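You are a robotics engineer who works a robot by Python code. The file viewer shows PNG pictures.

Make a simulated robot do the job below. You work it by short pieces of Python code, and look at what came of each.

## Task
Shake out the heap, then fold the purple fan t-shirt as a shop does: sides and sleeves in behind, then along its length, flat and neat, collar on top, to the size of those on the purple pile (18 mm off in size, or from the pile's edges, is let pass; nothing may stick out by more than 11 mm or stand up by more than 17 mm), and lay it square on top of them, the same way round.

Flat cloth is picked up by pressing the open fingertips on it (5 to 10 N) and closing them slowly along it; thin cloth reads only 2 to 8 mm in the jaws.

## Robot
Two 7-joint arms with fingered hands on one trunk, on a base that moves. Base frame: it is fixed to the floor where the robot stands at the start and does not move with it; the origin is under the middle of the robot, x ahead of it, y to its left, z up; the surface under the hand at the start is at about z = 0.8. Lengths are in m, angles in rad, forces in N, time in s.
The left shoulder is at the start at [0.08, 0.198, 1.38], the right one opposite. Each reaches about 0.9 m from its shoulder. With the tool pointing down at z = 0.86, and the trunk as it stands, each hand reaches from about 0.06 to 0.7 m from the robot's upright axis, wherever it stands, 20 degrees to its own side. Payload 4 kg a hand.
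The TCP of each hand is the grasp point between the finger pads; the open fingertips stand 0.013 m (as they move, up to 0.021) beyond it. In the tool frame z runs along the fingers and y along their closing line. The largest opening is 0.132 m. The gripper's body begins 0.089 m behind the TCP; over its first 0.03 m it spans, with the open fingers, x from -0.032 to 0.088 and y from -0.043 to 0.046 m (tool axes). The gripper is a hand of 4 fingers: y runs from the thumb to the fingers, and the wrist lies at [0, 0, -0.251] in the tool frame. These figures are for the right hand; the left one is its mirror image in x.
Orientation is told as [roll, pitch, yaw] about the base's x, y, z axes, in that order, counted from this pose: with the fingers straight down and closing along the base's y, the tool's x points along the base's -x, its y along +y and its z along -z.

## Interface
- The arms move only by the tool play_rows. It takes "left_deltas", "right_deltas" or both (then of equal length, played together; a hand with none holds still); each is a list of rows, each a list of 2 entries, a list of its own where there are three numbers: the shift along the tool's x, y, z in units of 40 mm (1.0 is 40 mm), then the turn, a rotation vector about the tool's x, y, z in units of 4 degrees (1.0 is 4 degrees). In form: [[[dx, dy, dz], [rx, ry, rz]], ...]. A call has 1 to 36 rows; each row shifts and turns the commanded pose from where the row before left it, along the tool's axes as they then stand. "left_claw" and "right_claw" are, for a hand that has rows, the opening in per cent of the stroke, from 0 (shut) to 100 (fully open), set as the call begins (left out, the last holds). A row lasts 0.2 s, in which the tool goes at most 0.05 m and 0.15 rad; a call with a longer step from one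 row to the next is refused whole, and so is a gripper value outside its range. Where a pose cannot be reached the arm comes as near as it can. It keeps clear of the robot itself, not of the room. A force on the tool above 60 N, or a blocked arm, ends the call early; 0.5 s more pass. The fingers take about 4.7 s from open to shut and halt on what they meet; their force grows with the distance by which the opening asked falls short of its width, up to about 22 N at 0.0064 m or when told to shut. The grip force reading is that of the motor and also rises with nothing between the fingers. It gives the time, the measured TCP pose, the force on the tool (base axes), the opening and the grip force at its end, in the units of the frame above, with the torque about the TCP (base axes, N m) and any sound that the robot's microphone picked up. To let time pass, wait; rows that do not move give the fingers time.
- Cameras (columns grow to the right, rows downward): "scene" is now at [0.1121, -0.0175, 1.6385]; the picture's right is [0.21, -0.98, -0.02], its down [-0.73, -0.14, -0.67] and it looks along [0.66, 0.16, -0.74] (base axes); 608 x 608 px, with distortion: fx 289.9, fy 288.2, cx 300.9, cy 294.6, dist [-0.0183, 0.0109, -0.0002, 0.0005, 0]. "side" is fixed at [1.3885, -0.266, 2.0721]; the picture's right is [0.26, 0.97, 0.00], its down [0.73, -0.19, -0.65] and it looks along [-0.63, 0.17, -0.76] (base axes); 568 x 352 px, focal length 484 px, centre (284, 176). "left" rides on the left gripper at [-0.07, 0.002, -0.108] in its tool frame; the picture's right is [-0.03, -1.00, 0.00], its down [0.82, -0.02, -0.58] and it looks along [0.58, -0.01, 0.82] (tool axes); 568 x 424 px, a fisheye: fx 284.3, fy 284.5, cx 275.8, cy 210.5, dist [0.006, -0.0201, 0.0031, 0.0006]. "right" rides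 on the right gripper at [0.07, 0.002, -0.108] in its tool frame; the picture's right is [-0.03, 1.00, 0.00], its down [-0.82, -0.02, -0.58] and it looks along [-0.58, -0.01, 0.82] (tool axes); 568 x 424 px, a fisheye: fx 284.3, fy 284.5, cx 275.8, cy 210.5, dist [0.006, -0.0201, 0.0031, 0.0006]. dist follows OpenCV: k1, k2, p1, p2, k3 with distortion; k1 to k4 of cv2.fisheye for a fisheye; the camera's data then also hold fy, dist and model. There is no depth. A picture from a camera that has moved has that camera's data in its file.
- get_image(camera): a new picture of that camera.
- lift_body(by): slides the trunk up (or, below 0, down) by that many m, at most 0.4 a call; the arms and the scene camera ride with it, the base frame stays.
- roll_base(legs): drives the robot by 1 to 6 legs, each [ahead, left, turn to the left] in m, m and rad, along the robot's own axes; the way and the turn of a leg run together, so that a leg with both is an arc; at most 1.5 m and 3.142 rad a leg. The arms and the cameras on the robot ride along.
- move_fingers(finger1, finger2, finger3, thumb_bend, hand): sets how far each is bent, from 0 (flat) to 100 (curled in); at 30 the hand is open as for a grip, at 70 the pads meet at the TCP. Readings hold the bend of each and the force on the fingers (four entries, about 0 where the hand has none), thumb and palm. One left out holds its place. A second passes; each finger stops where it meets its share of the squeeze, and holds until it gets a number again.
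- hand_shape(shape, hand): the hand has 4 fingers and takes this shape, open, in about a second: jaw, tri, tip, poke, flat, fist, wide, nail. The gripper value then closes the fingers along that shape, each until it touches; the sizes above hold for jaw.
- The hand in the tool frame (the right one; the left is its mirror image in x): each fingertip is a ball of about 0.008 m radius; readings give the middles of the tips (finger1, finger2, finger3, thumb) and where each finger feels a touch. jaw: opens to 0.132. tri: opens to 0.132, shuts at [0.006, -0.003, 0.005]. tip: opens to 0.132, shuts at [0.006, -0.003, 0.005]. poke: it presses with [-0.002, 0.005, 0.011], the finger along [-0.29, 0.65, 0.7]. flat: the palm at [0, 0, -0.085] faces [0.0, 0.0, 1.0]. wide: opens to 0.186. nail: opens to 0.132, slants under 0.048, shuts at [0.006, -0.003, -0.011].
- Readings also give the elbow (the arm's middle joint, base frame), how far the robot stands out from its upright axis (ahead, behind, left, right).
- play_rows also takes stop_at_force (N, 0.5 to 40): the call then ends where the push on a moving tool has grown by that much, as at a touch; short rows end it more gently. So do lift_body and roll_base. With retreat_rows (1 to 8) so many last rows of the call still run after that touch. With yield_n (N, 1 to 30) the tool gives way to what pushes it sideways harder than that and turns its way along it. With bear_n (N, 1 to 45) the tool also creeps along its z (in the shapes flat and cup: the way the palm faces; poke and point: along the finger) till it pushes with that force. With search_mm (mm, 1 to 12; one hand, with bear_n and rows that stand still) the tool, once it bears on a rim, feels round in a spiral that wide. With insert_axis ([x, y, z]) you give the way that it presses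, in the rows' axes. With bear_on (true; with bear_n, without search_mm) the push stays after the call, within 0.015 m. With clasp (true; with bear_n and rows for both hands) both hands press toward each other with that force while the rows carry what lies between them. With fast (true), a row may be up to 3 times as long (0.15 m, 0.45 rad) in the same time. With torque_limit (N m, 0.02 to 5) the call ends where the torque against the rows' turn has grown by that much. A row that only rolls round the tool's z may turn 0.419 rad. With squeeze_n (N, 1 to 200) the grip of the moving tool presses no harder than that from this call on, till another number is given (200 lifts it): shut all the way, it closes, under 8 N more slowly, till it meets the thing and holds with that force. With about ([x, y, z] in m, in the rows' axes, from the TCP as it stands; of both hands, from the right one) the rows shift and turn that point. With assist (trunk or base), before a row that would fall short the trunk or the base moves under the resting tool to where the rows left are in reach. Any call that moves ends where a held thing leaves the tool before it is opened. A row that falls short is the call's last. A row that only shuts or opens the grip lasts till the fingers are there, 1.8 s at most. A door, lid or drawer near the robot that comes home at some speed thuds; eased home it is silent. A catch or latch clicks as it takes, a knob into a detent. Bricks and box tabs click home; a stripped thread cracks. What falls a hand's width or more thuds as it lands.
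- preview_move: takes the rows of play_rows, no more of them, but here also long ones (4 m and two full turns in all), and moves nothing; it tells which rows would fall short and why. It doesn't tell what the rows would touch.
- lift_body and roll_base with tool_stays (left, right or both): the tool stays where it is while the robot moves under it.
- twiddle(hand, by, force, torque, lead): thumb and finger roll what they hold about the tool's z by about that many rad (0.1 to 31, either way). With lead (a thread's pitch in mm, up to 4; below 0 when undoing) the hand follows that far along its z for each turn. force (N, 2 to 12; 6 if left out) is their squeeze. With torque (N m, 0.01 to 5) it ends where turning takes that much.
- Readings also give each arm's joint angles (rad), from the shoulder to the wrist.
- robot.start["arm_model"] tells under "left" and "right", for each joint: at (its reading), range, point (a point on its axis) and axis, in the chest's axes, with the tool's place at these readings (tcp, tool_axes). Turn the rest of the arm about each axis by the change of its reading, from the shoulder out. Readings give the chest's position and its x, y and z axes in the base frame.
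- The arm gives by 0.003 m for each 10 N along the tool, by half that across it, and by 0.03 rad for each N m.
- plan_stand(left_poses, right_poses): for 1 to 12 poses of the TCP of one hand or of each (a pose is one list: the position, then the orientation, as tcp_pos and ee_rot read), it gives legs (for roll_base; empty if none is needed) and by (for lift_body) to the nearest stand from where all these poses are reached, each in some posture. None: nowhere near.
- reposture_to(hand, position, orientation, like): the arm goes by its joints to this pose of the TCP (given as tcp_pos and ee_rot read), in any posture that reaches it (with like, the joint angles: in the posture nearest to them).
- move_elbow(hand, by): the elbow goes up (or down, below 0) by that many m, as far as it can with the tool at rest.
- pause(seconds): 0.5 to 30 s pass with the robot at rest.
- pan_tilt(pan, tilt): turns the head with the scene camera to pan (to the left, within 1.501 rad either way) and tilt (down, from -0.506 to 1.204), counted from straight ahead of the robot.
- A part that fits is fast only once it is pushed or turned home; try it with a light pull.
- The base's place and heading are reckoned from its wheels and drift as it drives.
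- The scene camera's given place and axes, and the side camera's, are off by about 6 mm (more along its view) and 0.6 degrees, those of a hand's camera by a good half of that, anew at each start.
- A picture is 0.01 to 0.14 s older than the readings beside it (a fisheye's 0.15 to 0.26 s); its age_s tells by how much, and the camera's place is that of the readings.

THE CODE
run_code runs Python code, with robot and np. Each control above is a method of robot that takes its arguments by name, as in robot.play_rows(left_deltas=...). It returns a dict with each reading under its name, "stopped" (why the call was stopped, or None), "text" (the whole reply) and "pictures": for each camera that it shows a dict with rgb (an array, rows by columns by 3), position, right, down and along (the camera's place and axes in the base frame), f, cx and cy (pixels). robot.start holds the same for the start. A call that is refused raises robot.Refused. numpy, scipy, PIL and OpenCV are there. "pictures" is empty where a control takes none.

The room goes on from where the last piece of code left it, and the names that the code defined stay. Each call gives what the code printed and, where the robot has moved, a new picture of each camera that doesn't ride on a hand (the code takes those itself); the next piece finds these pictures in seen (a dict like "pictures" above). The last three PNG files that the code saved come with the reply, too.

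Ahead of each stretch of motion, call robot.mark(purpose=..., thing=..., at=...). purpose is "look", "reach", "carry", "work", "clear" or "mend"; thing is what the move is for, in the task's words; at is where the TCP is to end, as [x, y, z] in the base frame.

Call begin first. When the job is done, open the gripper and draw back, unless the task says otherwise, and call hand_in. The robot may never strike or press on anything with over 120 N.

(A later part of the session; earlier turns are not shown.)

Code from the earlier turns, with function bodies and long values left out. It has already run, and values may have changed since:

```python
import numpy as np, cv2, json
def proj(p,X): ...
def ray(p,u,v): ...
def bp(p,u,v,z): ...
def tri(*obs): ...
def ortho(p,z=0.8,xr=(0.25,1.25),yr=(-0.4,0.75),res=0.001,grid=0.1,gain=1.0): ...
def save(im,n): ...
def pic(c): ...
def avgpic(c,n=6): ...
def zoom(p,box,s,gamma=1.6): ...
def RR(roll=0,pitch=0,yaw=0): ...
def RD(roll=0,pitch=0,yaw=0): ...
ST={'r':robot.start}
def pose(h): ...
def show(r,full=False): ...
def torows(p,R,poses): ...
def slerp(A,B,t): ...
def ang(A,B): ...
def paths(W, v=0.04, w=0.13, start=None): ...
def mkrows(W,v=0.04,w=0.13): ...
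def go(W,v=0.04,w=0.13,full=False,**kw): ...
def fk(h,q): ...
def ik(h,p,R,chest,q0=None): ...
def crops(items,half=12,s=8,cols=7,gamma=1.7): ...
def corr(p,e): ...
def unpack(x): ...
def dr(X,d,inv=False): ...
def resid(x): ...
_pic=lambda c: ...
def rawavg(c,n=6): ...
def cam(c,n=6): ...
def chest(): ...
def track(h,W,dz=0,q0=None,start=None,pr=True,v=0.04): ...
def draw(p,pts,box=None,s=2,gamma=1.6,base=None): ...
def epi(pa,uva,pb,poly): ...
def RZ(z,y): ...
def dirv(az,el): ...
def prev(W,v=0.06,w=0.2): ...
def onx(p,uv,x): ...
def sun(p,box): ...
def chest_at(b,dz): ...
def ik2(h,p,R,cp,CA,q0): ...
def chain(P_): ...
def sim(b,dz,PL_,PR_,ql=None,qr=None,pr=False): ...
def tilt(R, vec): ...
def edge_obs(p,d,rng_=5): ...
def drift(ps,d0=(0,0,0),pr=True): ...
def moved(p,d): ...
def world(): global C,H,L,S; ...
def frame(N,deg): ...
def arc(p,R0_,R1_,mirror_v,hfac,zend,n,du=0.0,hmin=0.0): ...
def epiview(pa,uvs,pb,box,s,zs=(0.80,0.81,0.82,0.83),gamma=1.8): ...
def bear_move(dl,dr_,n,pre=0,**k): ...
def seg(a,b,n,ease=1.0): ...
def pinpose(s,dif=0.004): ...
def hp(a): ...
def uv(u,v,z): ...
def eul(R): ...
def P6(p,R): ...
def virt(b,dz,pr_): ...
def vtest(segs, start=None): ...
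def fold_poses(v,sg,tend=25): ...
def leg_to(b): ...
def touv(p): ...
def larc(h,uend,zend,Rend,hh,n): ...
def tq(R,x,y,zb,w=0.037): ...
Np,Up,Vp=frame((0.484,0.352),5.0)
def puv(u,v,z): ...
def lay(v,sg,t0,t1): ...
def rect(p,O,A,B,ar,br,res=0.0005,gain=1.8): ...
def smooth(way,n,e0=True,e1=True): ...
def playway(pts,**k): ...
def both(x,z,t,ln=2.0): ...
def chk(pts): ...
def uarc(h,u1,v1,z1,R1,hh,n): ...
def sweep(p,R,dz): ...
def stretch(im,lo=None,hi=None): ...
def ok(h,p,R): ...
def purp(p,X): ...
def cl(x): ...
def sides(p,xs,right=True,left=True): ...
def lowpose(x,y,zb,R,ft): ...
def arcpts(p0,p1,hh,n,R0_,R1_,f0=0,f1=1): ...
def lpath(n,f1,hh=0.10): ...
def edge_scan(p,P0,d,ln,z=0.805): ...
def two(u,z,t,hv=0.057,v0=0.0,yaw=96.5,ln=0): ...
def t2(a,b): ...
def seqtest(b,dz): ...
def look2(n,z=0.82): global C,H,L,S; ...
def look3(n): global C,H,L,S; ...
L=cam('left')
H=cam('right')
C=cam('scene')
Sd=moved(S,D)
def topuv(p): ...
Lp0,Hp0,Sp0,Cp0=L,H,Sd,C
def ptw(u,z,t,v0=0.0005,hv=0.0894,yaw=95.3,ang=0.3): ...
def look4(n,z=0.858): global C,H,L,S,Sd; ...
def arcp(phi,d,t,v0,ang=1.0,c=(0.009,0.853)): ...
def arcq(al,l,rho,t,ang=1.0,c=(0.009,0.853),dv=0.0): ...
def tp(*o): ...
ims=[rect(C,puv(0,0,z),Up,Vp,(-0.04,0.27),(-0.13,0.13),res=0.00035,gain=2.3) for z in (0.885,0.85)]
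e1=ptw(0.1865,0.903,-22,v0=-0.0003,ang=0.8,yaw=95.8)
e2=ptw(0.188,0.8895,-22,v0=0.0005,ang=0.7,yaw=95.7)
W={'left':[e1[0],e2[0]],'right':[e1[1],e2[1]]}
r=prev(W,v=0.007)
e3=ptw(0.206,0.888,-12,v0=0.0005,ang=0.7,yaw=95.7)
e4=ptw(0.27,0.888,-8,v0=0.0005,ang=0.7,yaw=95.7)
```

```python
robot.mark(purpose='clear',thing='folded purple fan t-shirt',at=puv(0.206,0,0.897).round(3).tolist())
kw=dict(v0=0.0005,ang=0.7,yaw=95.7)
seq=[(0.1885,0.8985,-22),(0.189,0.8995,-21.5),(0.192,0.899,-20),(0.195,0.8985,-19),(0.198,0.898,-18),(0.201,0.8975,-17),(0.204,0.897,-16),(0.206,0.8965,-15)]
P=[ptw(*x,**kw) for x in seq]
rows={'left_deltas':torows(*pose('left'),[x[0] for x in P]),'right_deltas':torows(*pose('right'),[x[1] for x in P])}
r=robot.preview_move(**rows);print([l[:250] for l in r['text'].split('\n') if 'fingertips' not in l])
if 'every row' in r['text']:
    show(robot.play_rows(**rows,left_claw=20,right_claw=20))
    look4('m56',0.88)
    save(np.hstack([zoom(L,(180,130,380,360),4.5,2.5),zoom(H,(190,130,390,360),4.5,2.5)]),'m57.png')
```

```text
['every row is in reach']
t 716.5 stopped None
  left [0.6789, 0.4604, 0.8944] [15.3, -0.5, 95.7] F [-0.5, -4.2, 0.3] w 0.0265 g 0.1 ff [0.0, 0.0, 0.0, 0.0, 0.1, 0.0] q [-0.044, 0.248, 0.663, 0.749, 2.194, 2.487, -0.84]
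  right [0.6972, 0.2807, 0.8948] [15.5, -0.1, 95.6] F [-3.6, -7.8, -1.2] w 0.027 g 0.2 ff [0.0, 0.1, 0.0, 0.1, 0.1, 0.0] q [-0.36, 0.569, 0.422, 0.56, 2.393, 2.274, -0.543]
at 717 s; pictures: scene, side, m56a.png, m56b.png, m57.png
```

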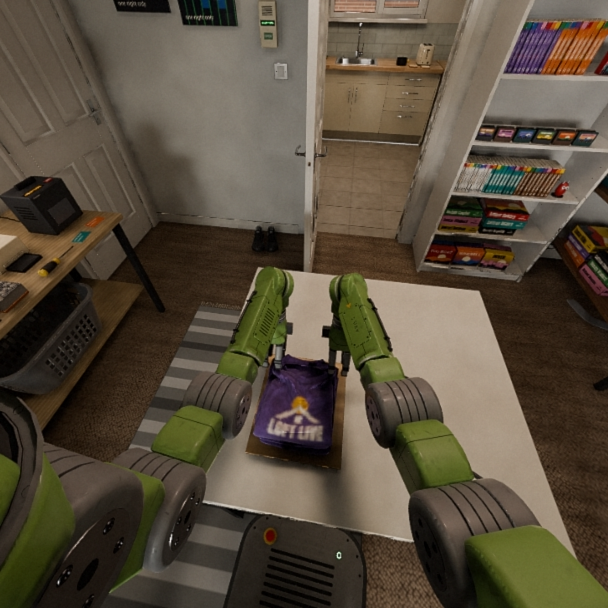

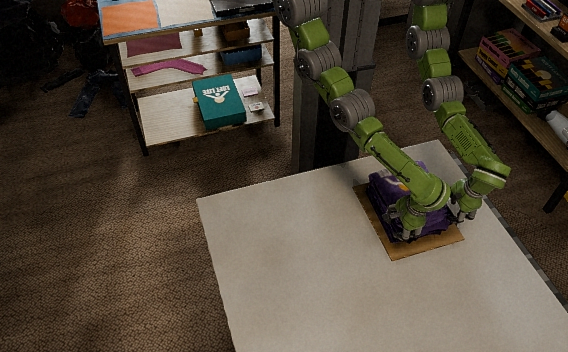

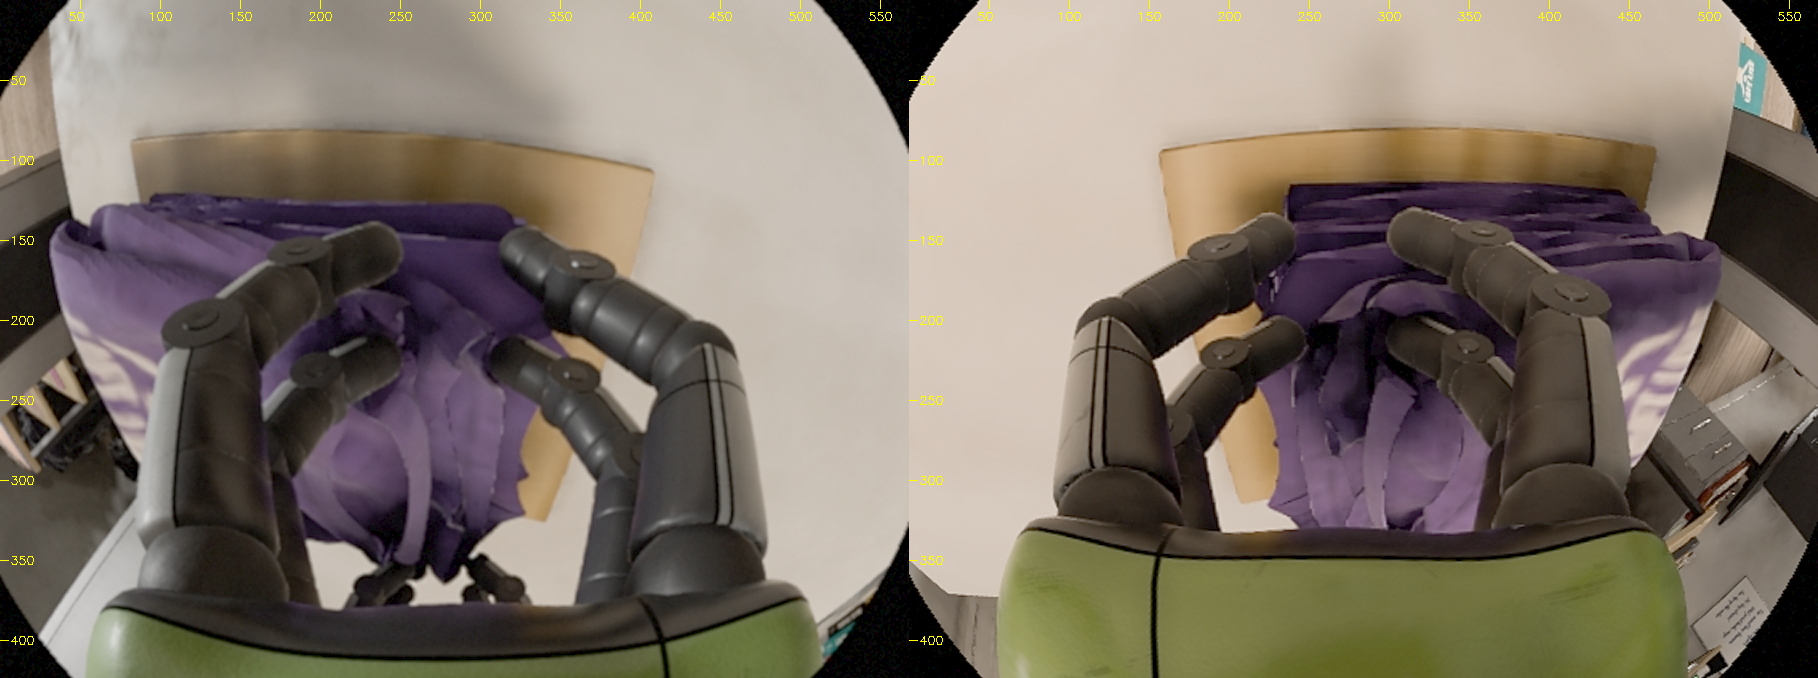

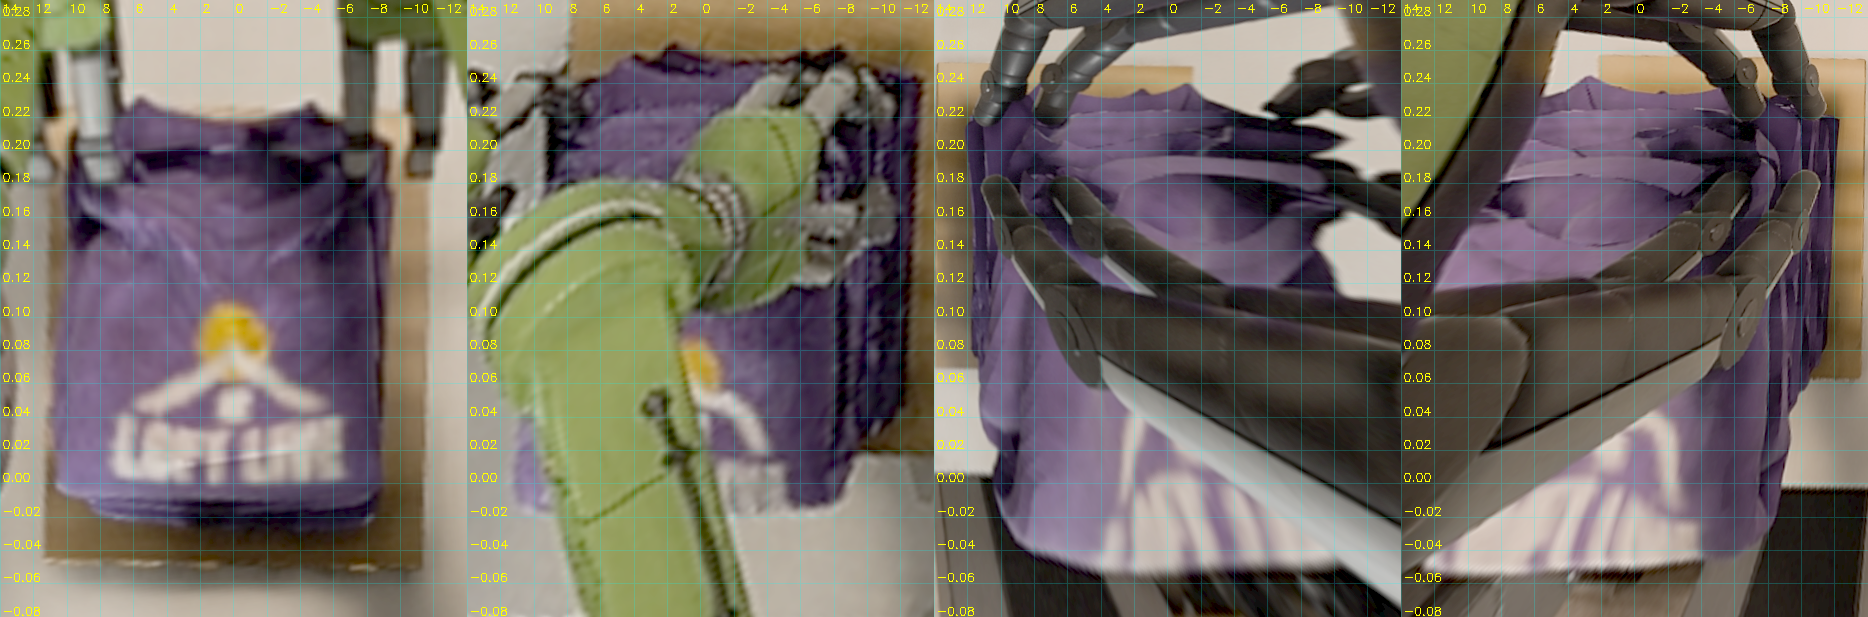

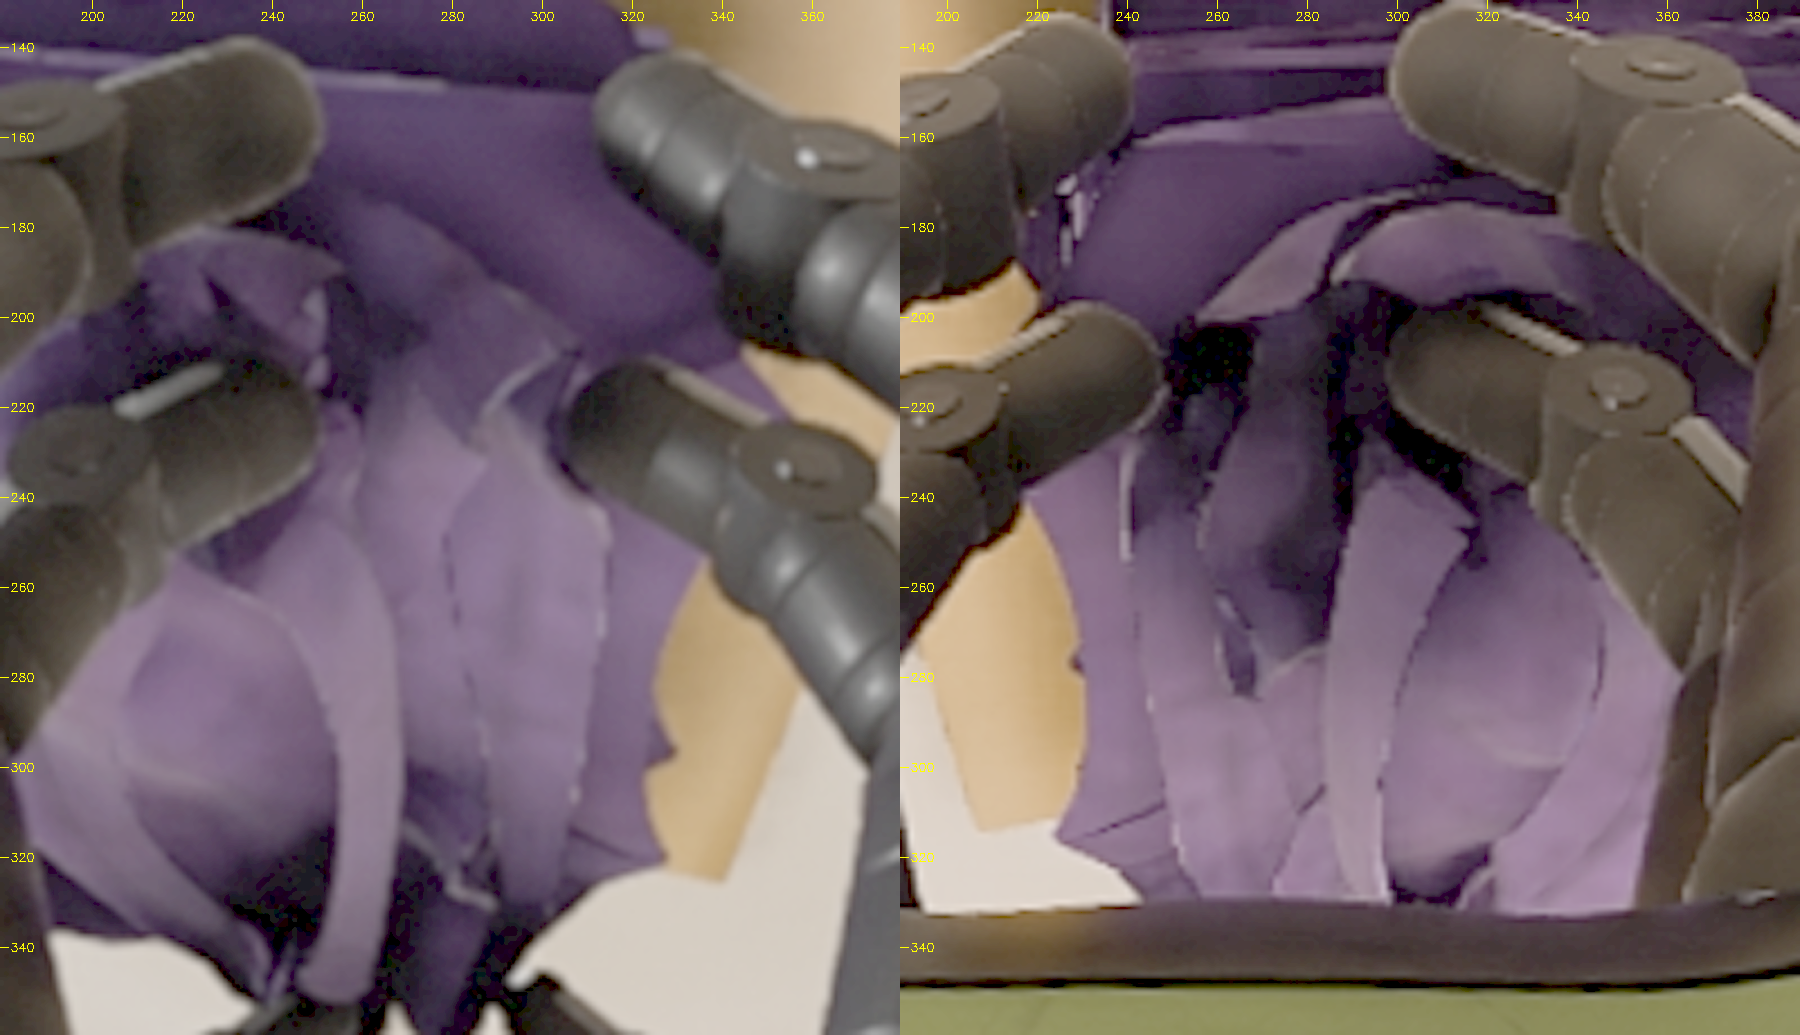

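```python
def near_pose(u,zb,t,half=0.021,v0=0.0005,hv=0.0894,ang=0.7):
    tt=np.radians(t)
    u_=u-0.005*np.sin(tt)+half*np.cos(tt); z_=zb+0.008+0.005*np.cos(tt)+half*np.sin(tt)
    return ptw(u_,z_,t,v0=v0,hv=hv,ang=ang,yaw=95+ang)
robot.mark(purpose='work',thing='purple fan t-shirt: stroke the shoulders and collar flat',at=puv(0.26,0,0.89).round(3).tolist())
P=[near_pose(0.188,0.8845,-12),near_pose(0.207,0.883,-7)]
W={'left':[x[0] for x in P],'right':[x[1] for x in P]}
r=prev(W,v=0.004)
if 'every row' in r['text']:
    go(W,v=0.004)
    look4('m58',0.88)
    save(np.hstack([zoom(L,(150,130,350,360),4.5,2.5),zoom(H,(220,130,420,360),4.5,2.5)]),'m59.png')
```

```text
7 rows: ['every row is in reach']
t 719.2 stopped None
  left [0.703, 0.461, 0.8935] [7.1, -0.1, 95.7] F [-1.5, -2.9, -0.7] w 0.0265 g 0.1 ff [0.0, 0.0, 0.2, 0.1, 0.0, 0.0] q [-0.047, 0.22, 0.616, 0.887, 2.293, 2.334, -0.728]
  right [0.7207, 0.2837, 0.8938] [6.7, 0.2, 95.6] F [-4.5, -6.2, -1.3] w 0.027 g 0.0 ff [0.0, 0.1, 0.1, 0.0, 0.0, 0.0] q [-0.37, 0.489, 0.443, 0.691, 2.423, 2.154, -0.461]
at 719 s; pictures: scene, side, m58a.png, m58b.png, m59.png
```

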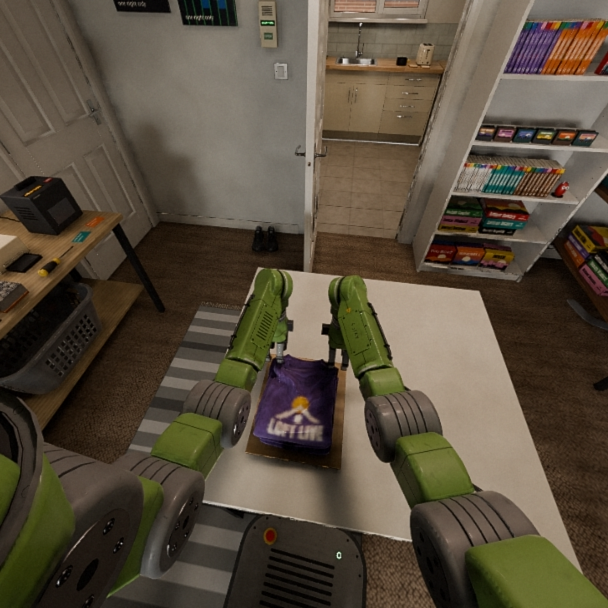

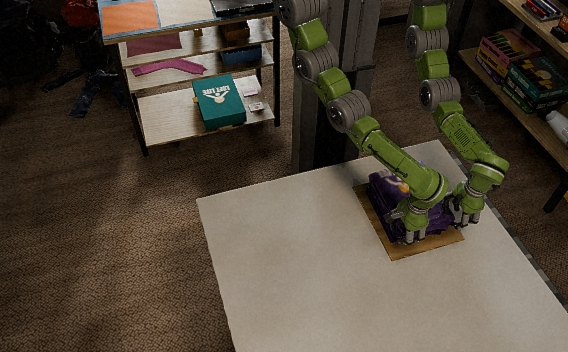

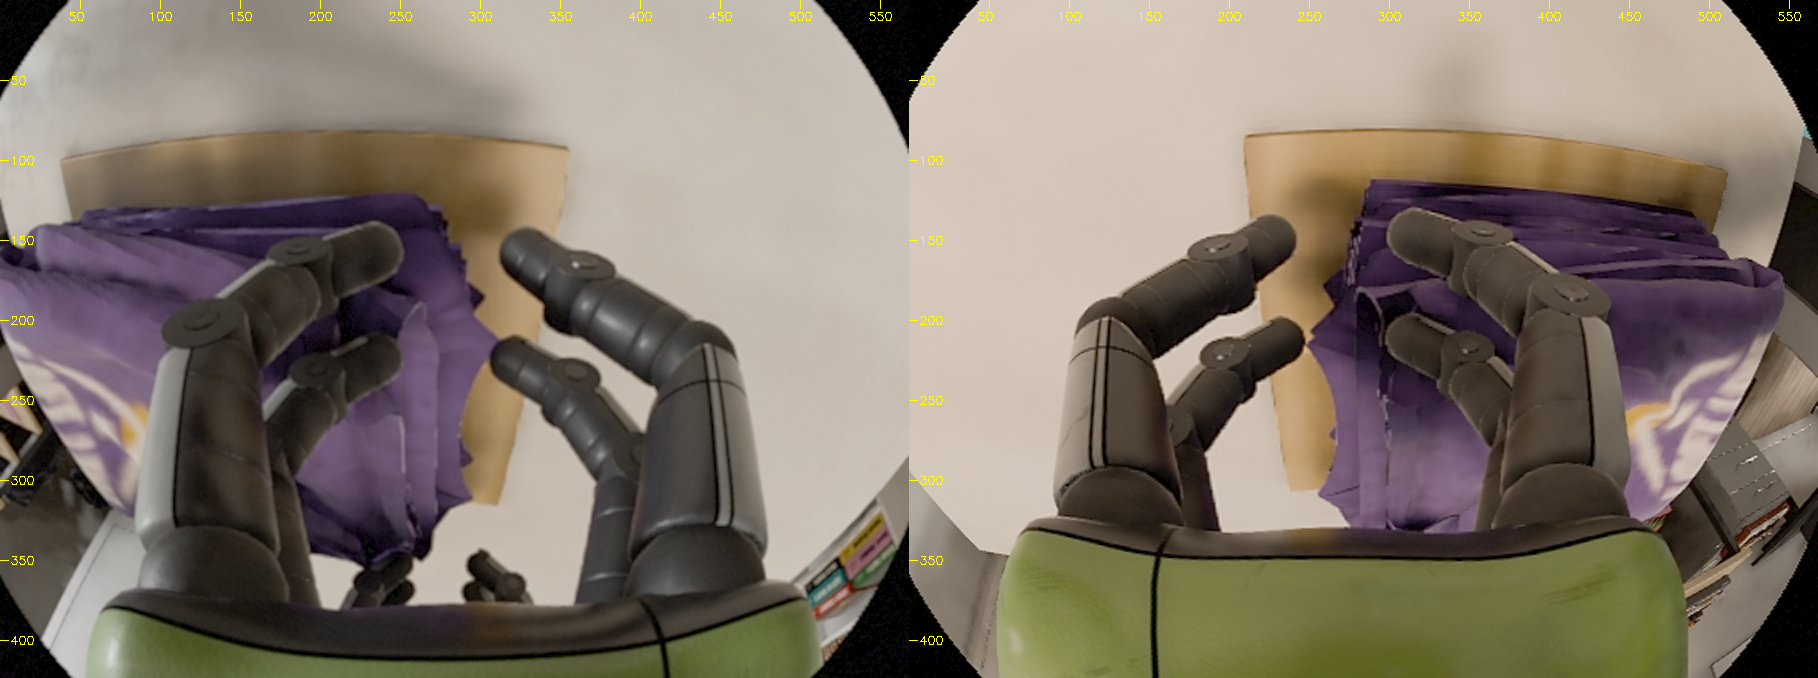

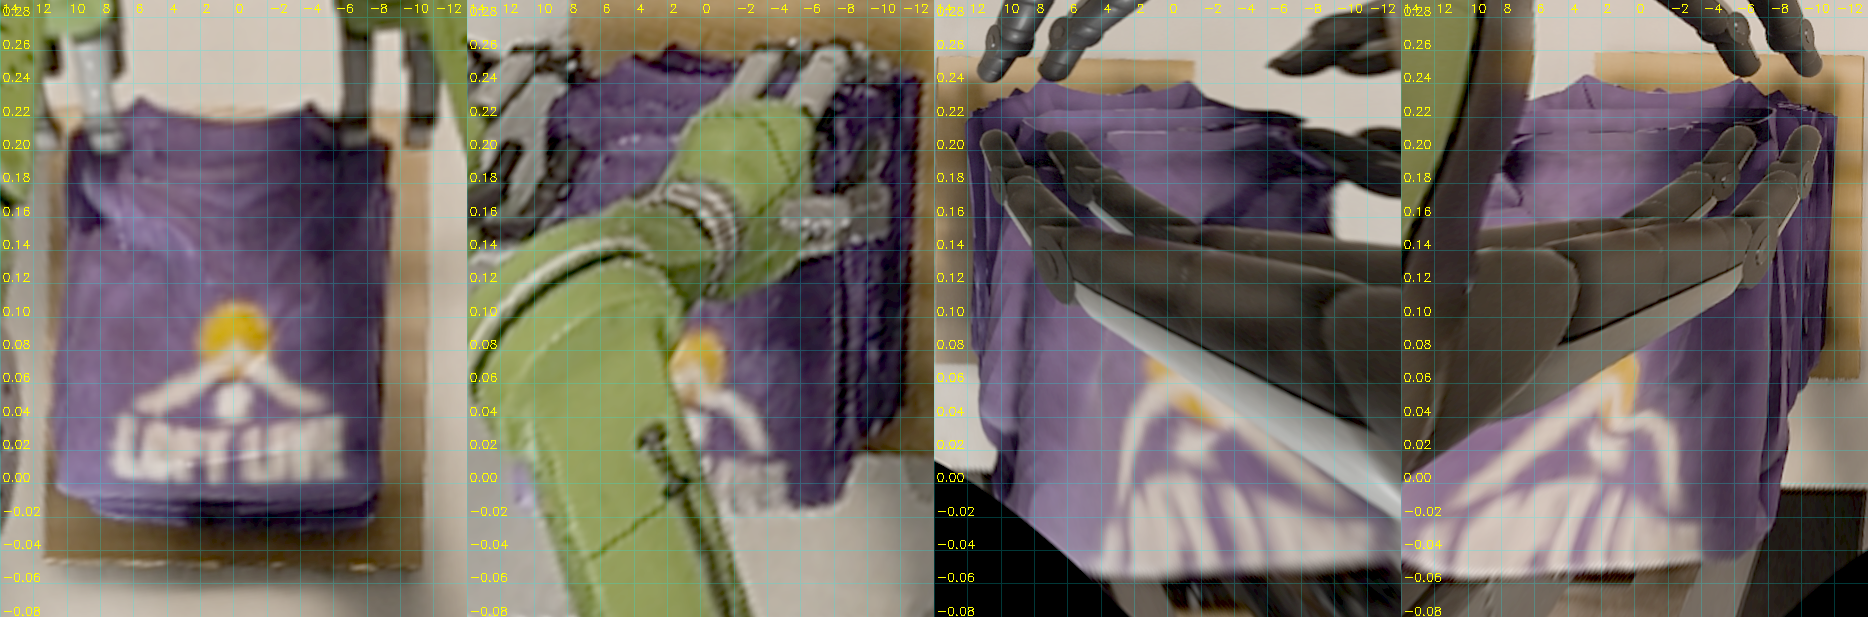

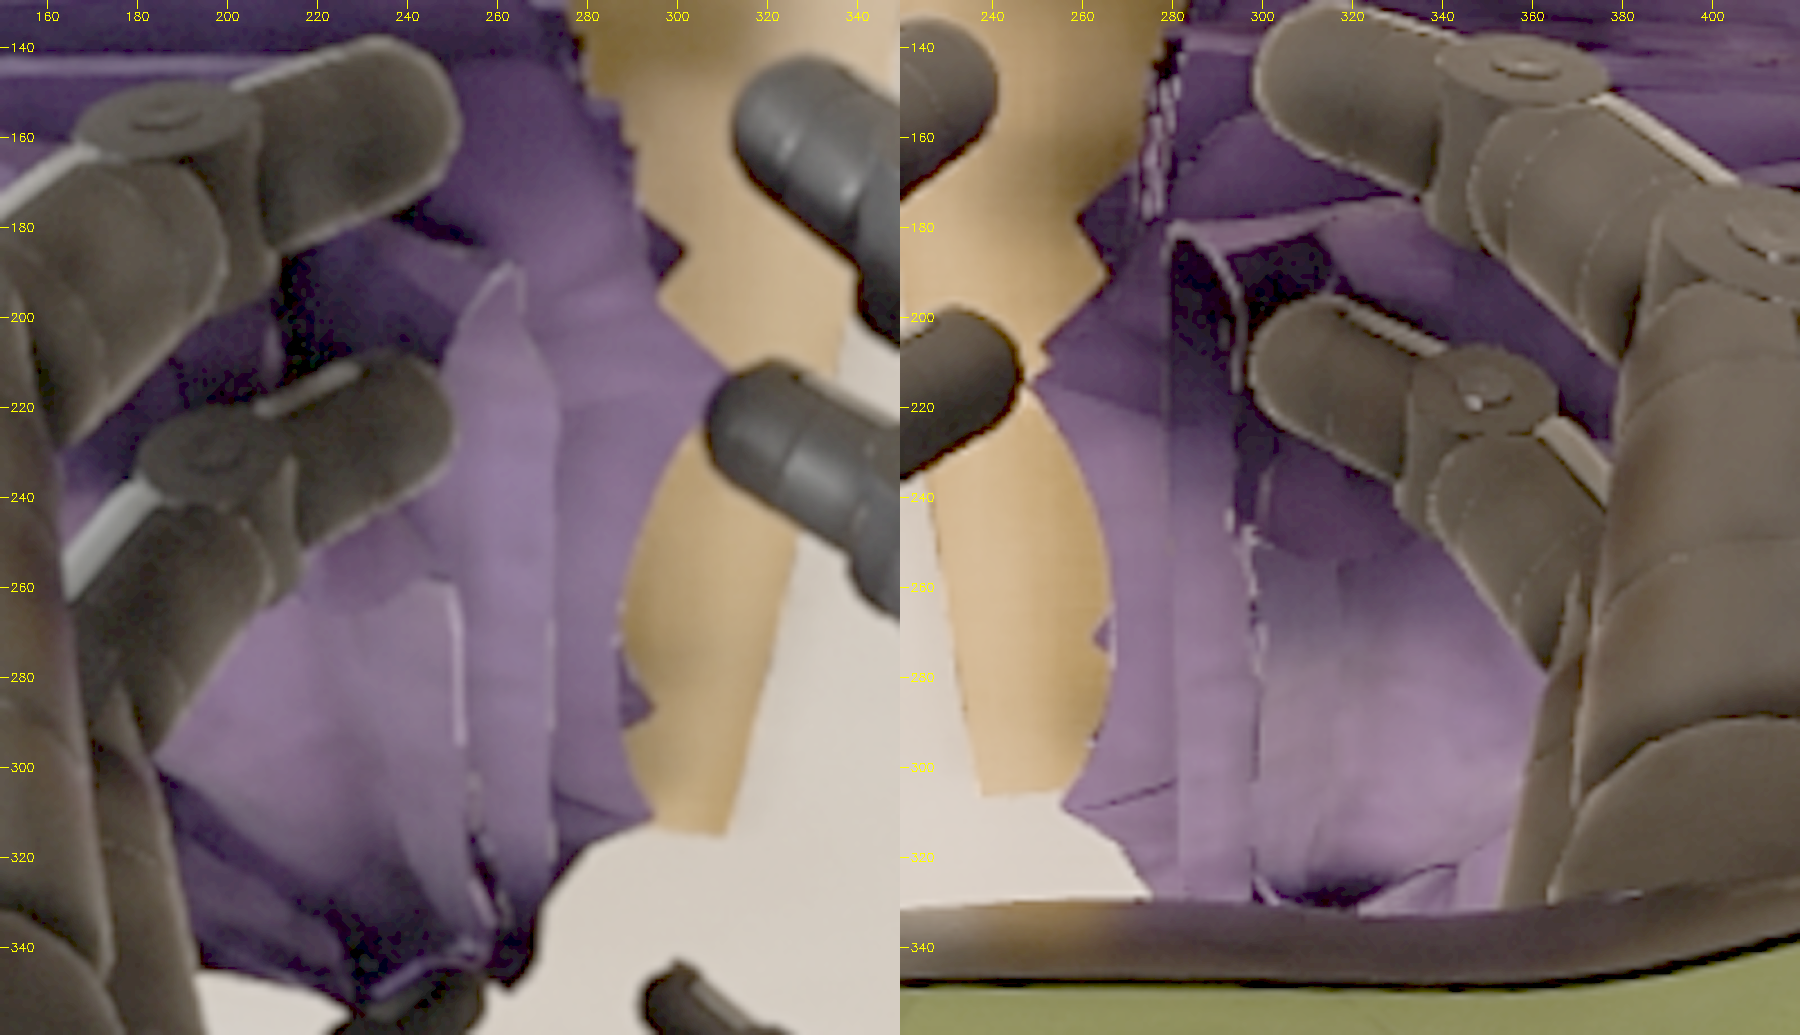

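```python
save(zoom(C,(240,345,355,475),8,2.3),'m60.png')
save(np.hstack([zoom(L,(0,120,300,360),3.1,2.3),zoom(H,(268,120,568,360),3.1,2.3)]),'m61.png')
save(zoom(Sd,(355,150,445,235),10,2.3),'m62.png')
```

```text
at 719 s; pictures: m60.png, m61.png, m62.png
```

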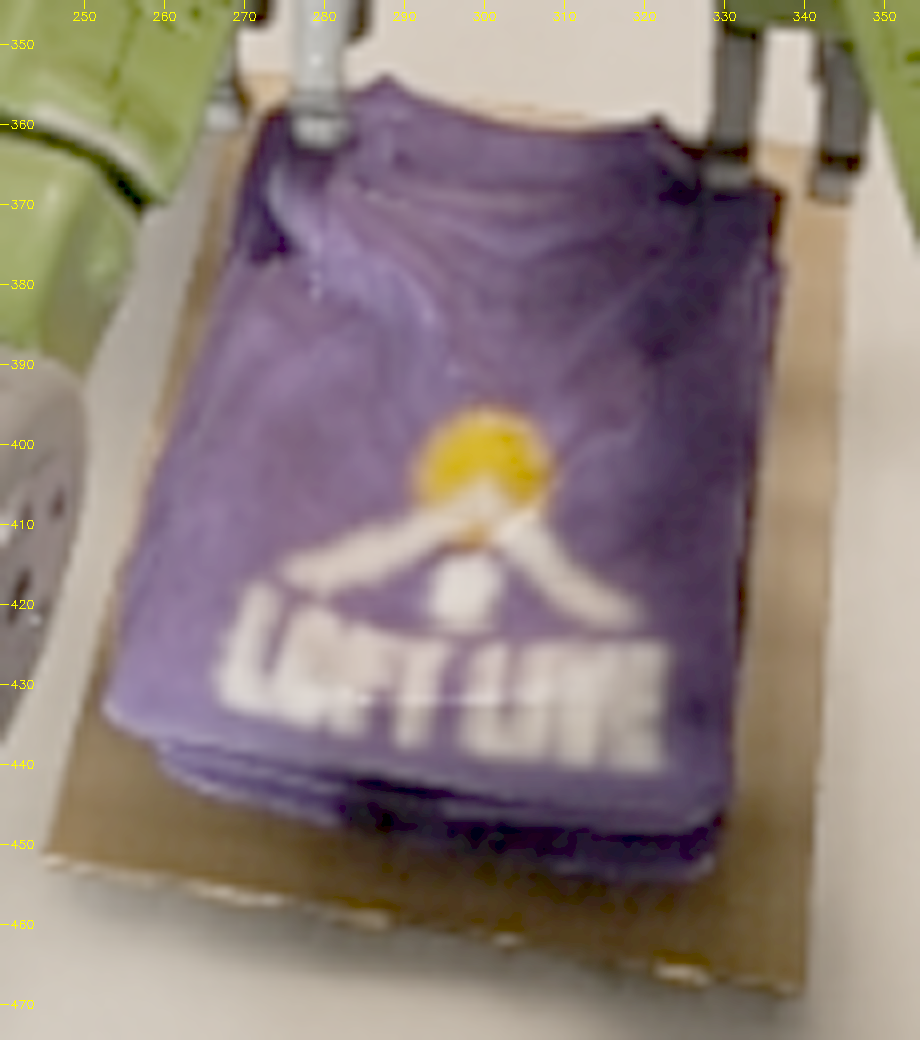

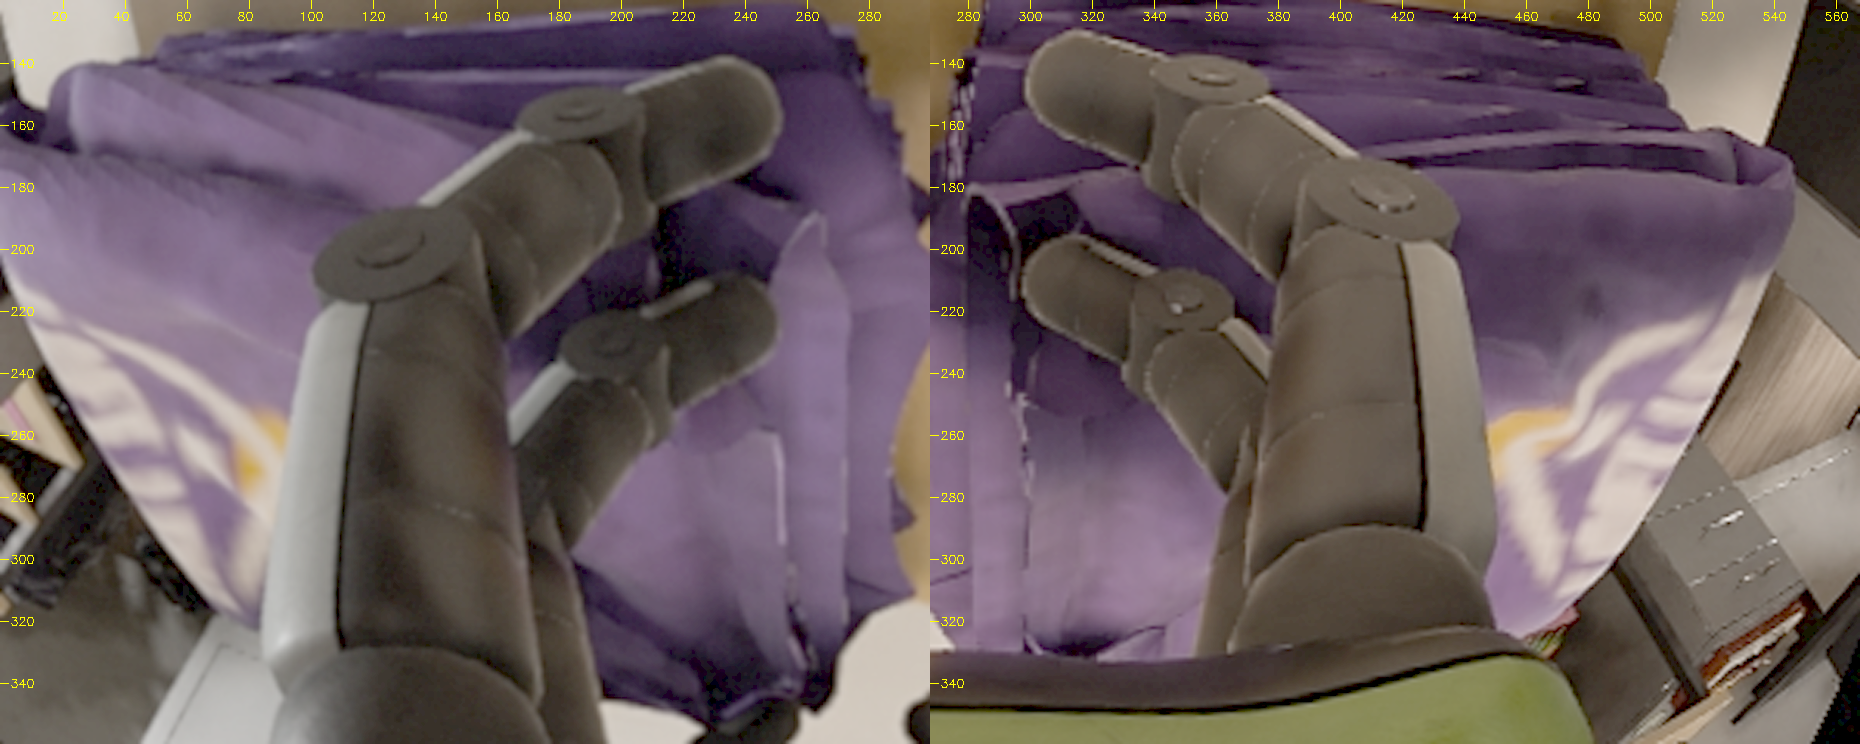

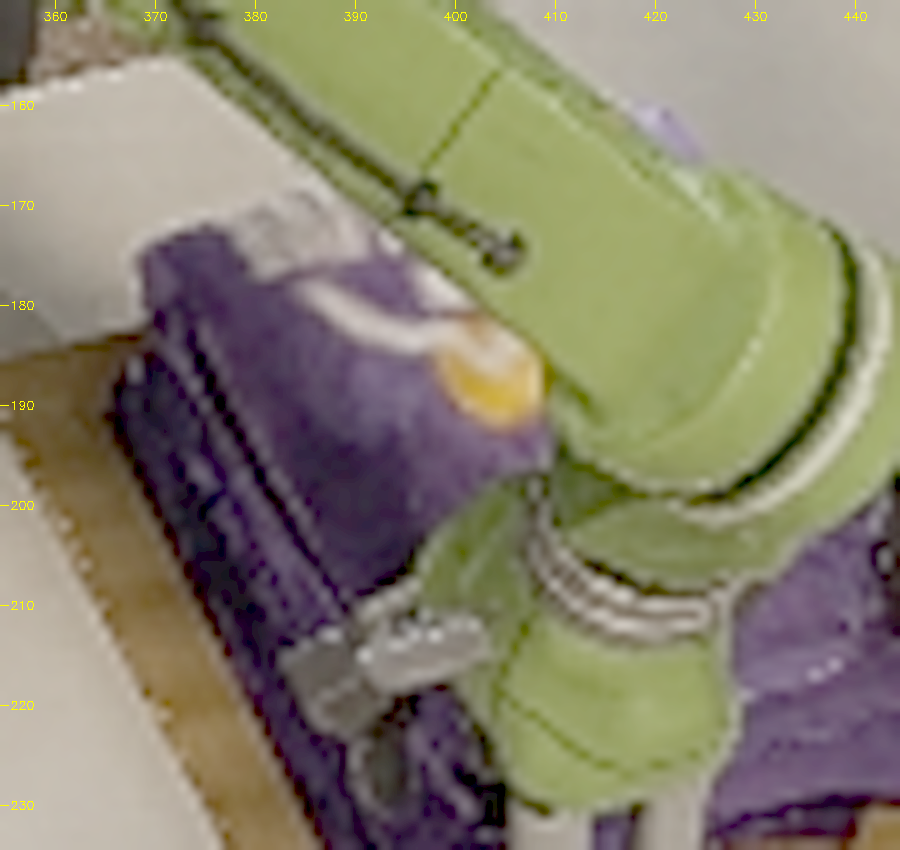

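```python
print('square',tp((C,297.7,418.5),(L,63,262),(H,487,261)))
print('sun far edge',tp((C,300.5,395.5),(Sd,406,192)))
print('roof apex',tp((C,300,406),(Sd,404,186),(H,452,266)))
print('left roof end',tp((C,275,417),(L,28,227)))
print('right roof end',tp((C,319,422),(H,517,223),(Sd,384,178)))
print('E top right',tp((C,322.5,425),(Sd,381,177)))
print('E bottom right',tp((C,322,440.5),(H,533,208)))
print('L bottom left',tp((C,267,432),(L,10,210)))
print('collar edge pt',tp((L,249,259),(H,299,330)))
print('hem right corner',tp((L,263,348),(H,280,180)))
print('pile neck R',tp((L,295,311),(H,249,215)),'L',tp((L,314,213),(H,255,308)))
```

```text
square (array([0.0412, 0.0008]), np.float64(0.8933), array([0.003 , 0.0047, 0.0042]))
sun far edge (array([ 0.1018, -0.0037]), np.float64(0.8931), array([0.0047, 0.0047]))
roof apex (array([ 0.0776, -0.001 ]), np.float64(0.8911), array([0.0011, 0.0021, 0.003 ]))
left roof end (array([0.0374, 0.0538]), np.float64(0.9031), array([0.0017, 0.0017]))
right roof end (array([ 0.0382, -0.0536]), np.float64(0.9067), array([0.0007, 0.0026, 0.0021]))
E top right (array([ 0.0316, -0.0634]), np.float64(0.9091), array([0.0001, 0.0001]))
E bottom right (array([ 0.0018, -0.0607]), np.float64(0.8968), array([0.0053, 0.0053]))
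L bottom left (array([0.0026, 0.0641]), np.float64(0.8969), array([0.0048, 0.0048]))
collar edge pt (array([0.2123, 0.0492]), np.float64(0.8925), array([0.0006, 0.0006]))
hem right corner (array([ 0.2213, -0.0825]), np.float64(0.8774), array([0.0031, 0.0031]))
pile neck R (array([ 0.2429, -0.0458]), np.float64(0.8565), array([0.0001, 0.0001])) L (array([0.2462, 0.0596]), np.float64(0.8577), array([0., 0.]))
at 719 s; pictures: none, as the robot has not moved
```

```python
save(np.hstack([zoom(Cp0,(255,335,350,435),8,2.0),zoom(Sp0,(360,160,460,250),8.889,2.0)[:800]]),'m63.png')
save(np.hstack([zoom(Lp0,(305,80,470,215),5.5,2.0),zoom(Hp0,(90,80,255,215),5.5,2.0)]),'m64.png')
```

```text
at 719 s; pictures: m63.png, m64.png
```

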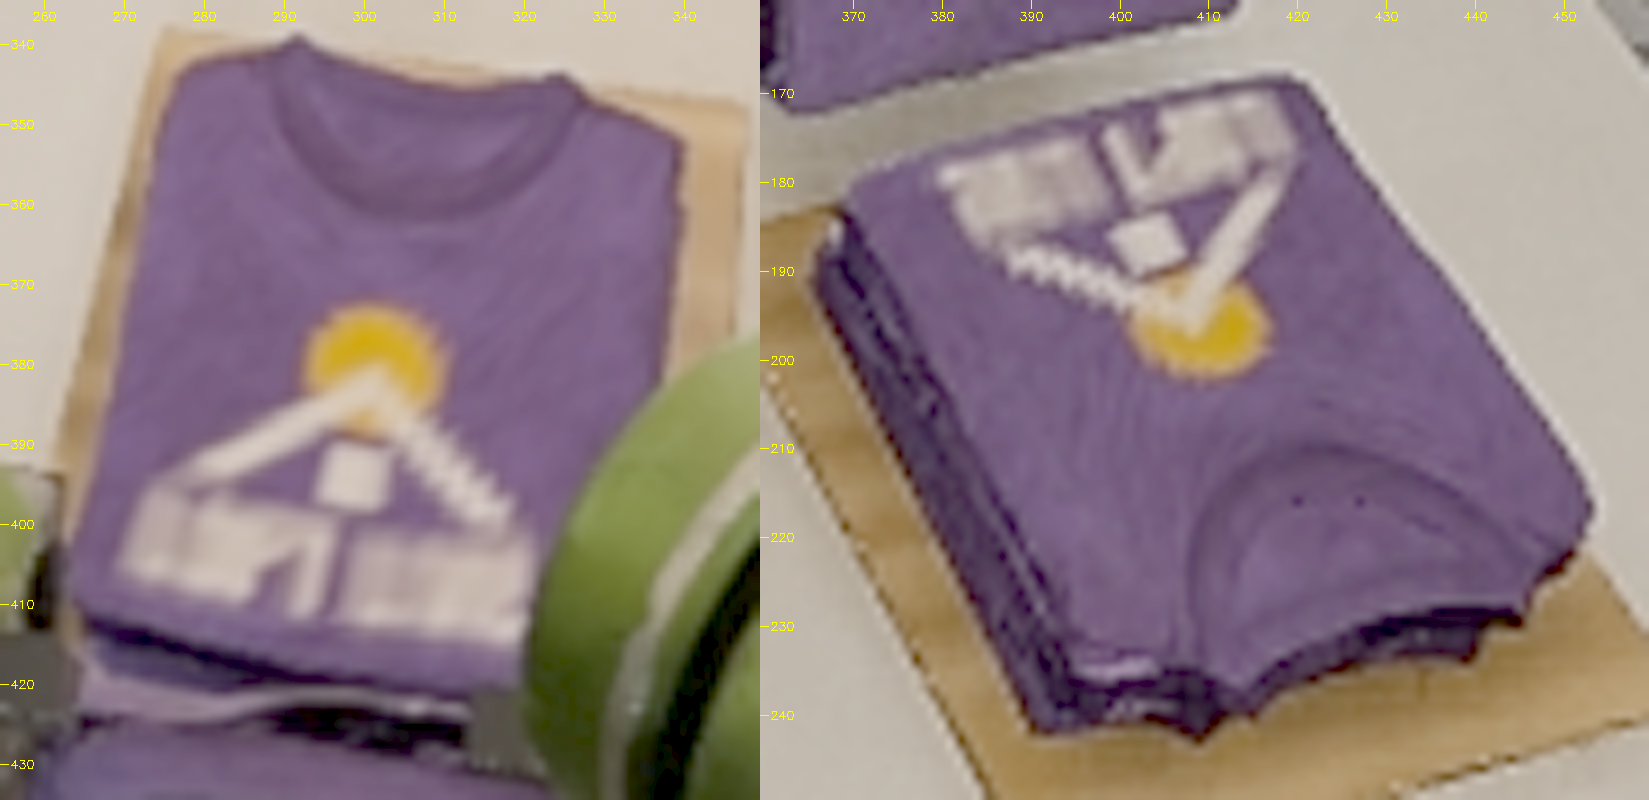

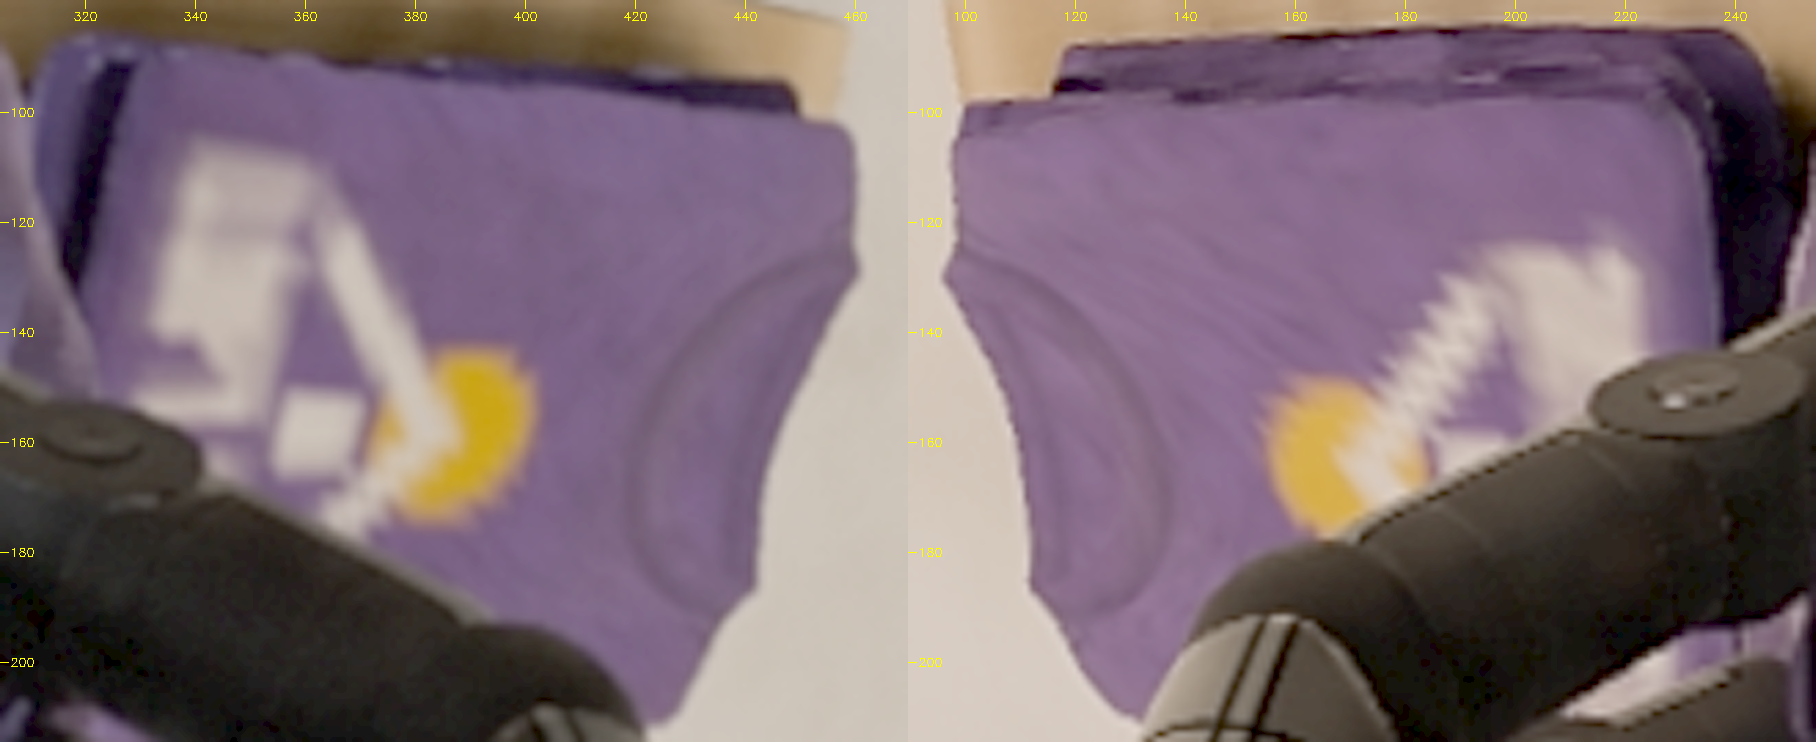

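```python
print('square',tp((Cp0,298.6,394.3),(Sp0,403.2,187),(Lp0,362,158.5)))
print('apex',tp((Cp0,301.5,380),(Sp0,408.5,197.5),(Lp0,389,159.5),(Hp0,167,162)))
print('E corner',tp((Sp0,379.5,179),(Hp0,221,124)))
print('L corner',tp((Cp0,269.5,406),(Sp0,417,170),(Lp0,339,106)))
print('front neck',tp((Cp0,305,362),(Sp0,417,211),(Lp0,418.5,166),(Hp0,137.5,168)))
print('neck L',tp((Cp0,291.8,339),(Sp0,445.3,229.5),(Lp0,460.5,128),(Hp0,111.5,186)))
print('neck R',tp((Cp0,324.7,343.7),(Sp0,415,240),(Lp0,442.5,186),(Hp0,96,129.5)))
print('board corners',tp((Cp0,275,338),(Lp0,459,84)),tp((Cp0,348,347.5),(Hp0,96,78.5)))
```

```text
square (array([0.059 , 0.0109]), np.float64(0.8621), array([0.0005, 0.0003, 0.0003]))
apex (array([0.1034, 0.0071]), np.float64(0.8615), array([0.0023, 0.0013, 0.0007, 0.0024]))
E corner (array([ 0.0099, -0.0529]), np.float64(0.8701), array([0.0016, 0.0016]))
L corner (array([0.0135, 0.0833]), np.float64(0.8692), array([0.0002, 0.0009, 0.0007]))
front neck (array([0.1568, 0.0054]), np.float64(0.869), array([0.0006, 0.0051, 0.0055, 0.007 ]))
neck L (array([0.2426, 0.0586]), np.float64(0.8545), array([0.0016, 0.0015, 0.0009, 0.0025]))
neck R (array([ 0.2431, -0.0478]), np.float64(0.8518), array([0.0032, 0.002 , 0.0019, 0.0016]))
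board corners (array([0.271 , 0.1235]), np.float64(0.8026), array([0.0009, 0.0009])) (array([ 0.2639, -0.1265]), np.float64(0.8081), array([0.001, 0.001]))
at 719 s; pictures: none, as the robot has not moved
```

```python
robot.mark(purpose='reach',thing='purple fan t-shirt: shoulder seams (draw the upper half smooth)',at=puv(0.2,0,0.895).round(3).tolist())
P=[near_pose(0.210,0.896,-7),near_pose(0.196,0.915,-10),near_pose(0.182,0.92,-14)]
W={'left':[x[0] for x in P],'right':[x[1] for x in P]}
r=prev(W,v=0.008)
if 'every row' in r['text']:
    go(W,v=0.008)
    look4('m65',0.885)
    save(np.hstack([zoom(L,(170,120,370,350),4.5,2.5),zoom(H,(190,120,390,350),4.5,2.5)]),'m66.png')
```

```text
7 rows: ['every row is in reach']
t 721.4 stopped None
  left [0.6781, 0.4593, 0.9283] [13.9, -0.2, 95.7] F [0.3, -2.3, -1.3] w 0.0265 g 0.1 ff [0.0, 0.0, 0.0, 0.0, 0.1, 0.0] q [-0.044, 0.175, 0.82, 0.749, 2.096, 2.615, -0.935]
  right [0.6954, 0.2817, 0.9277] [14.0, -0.4, 96.0] F [-3.5, -7.1, -1.1] w 0.0272 g 0.1 ff [0.0, 0.1, 0.0, 0.1, 0.0, 0.1] q [-0.365, 0.471, 0.583, 0.602, 2.295, 2.416, -0.635]
at 721 s; pictures: scene, side, m65a.png, m65b.png, m66.png
```

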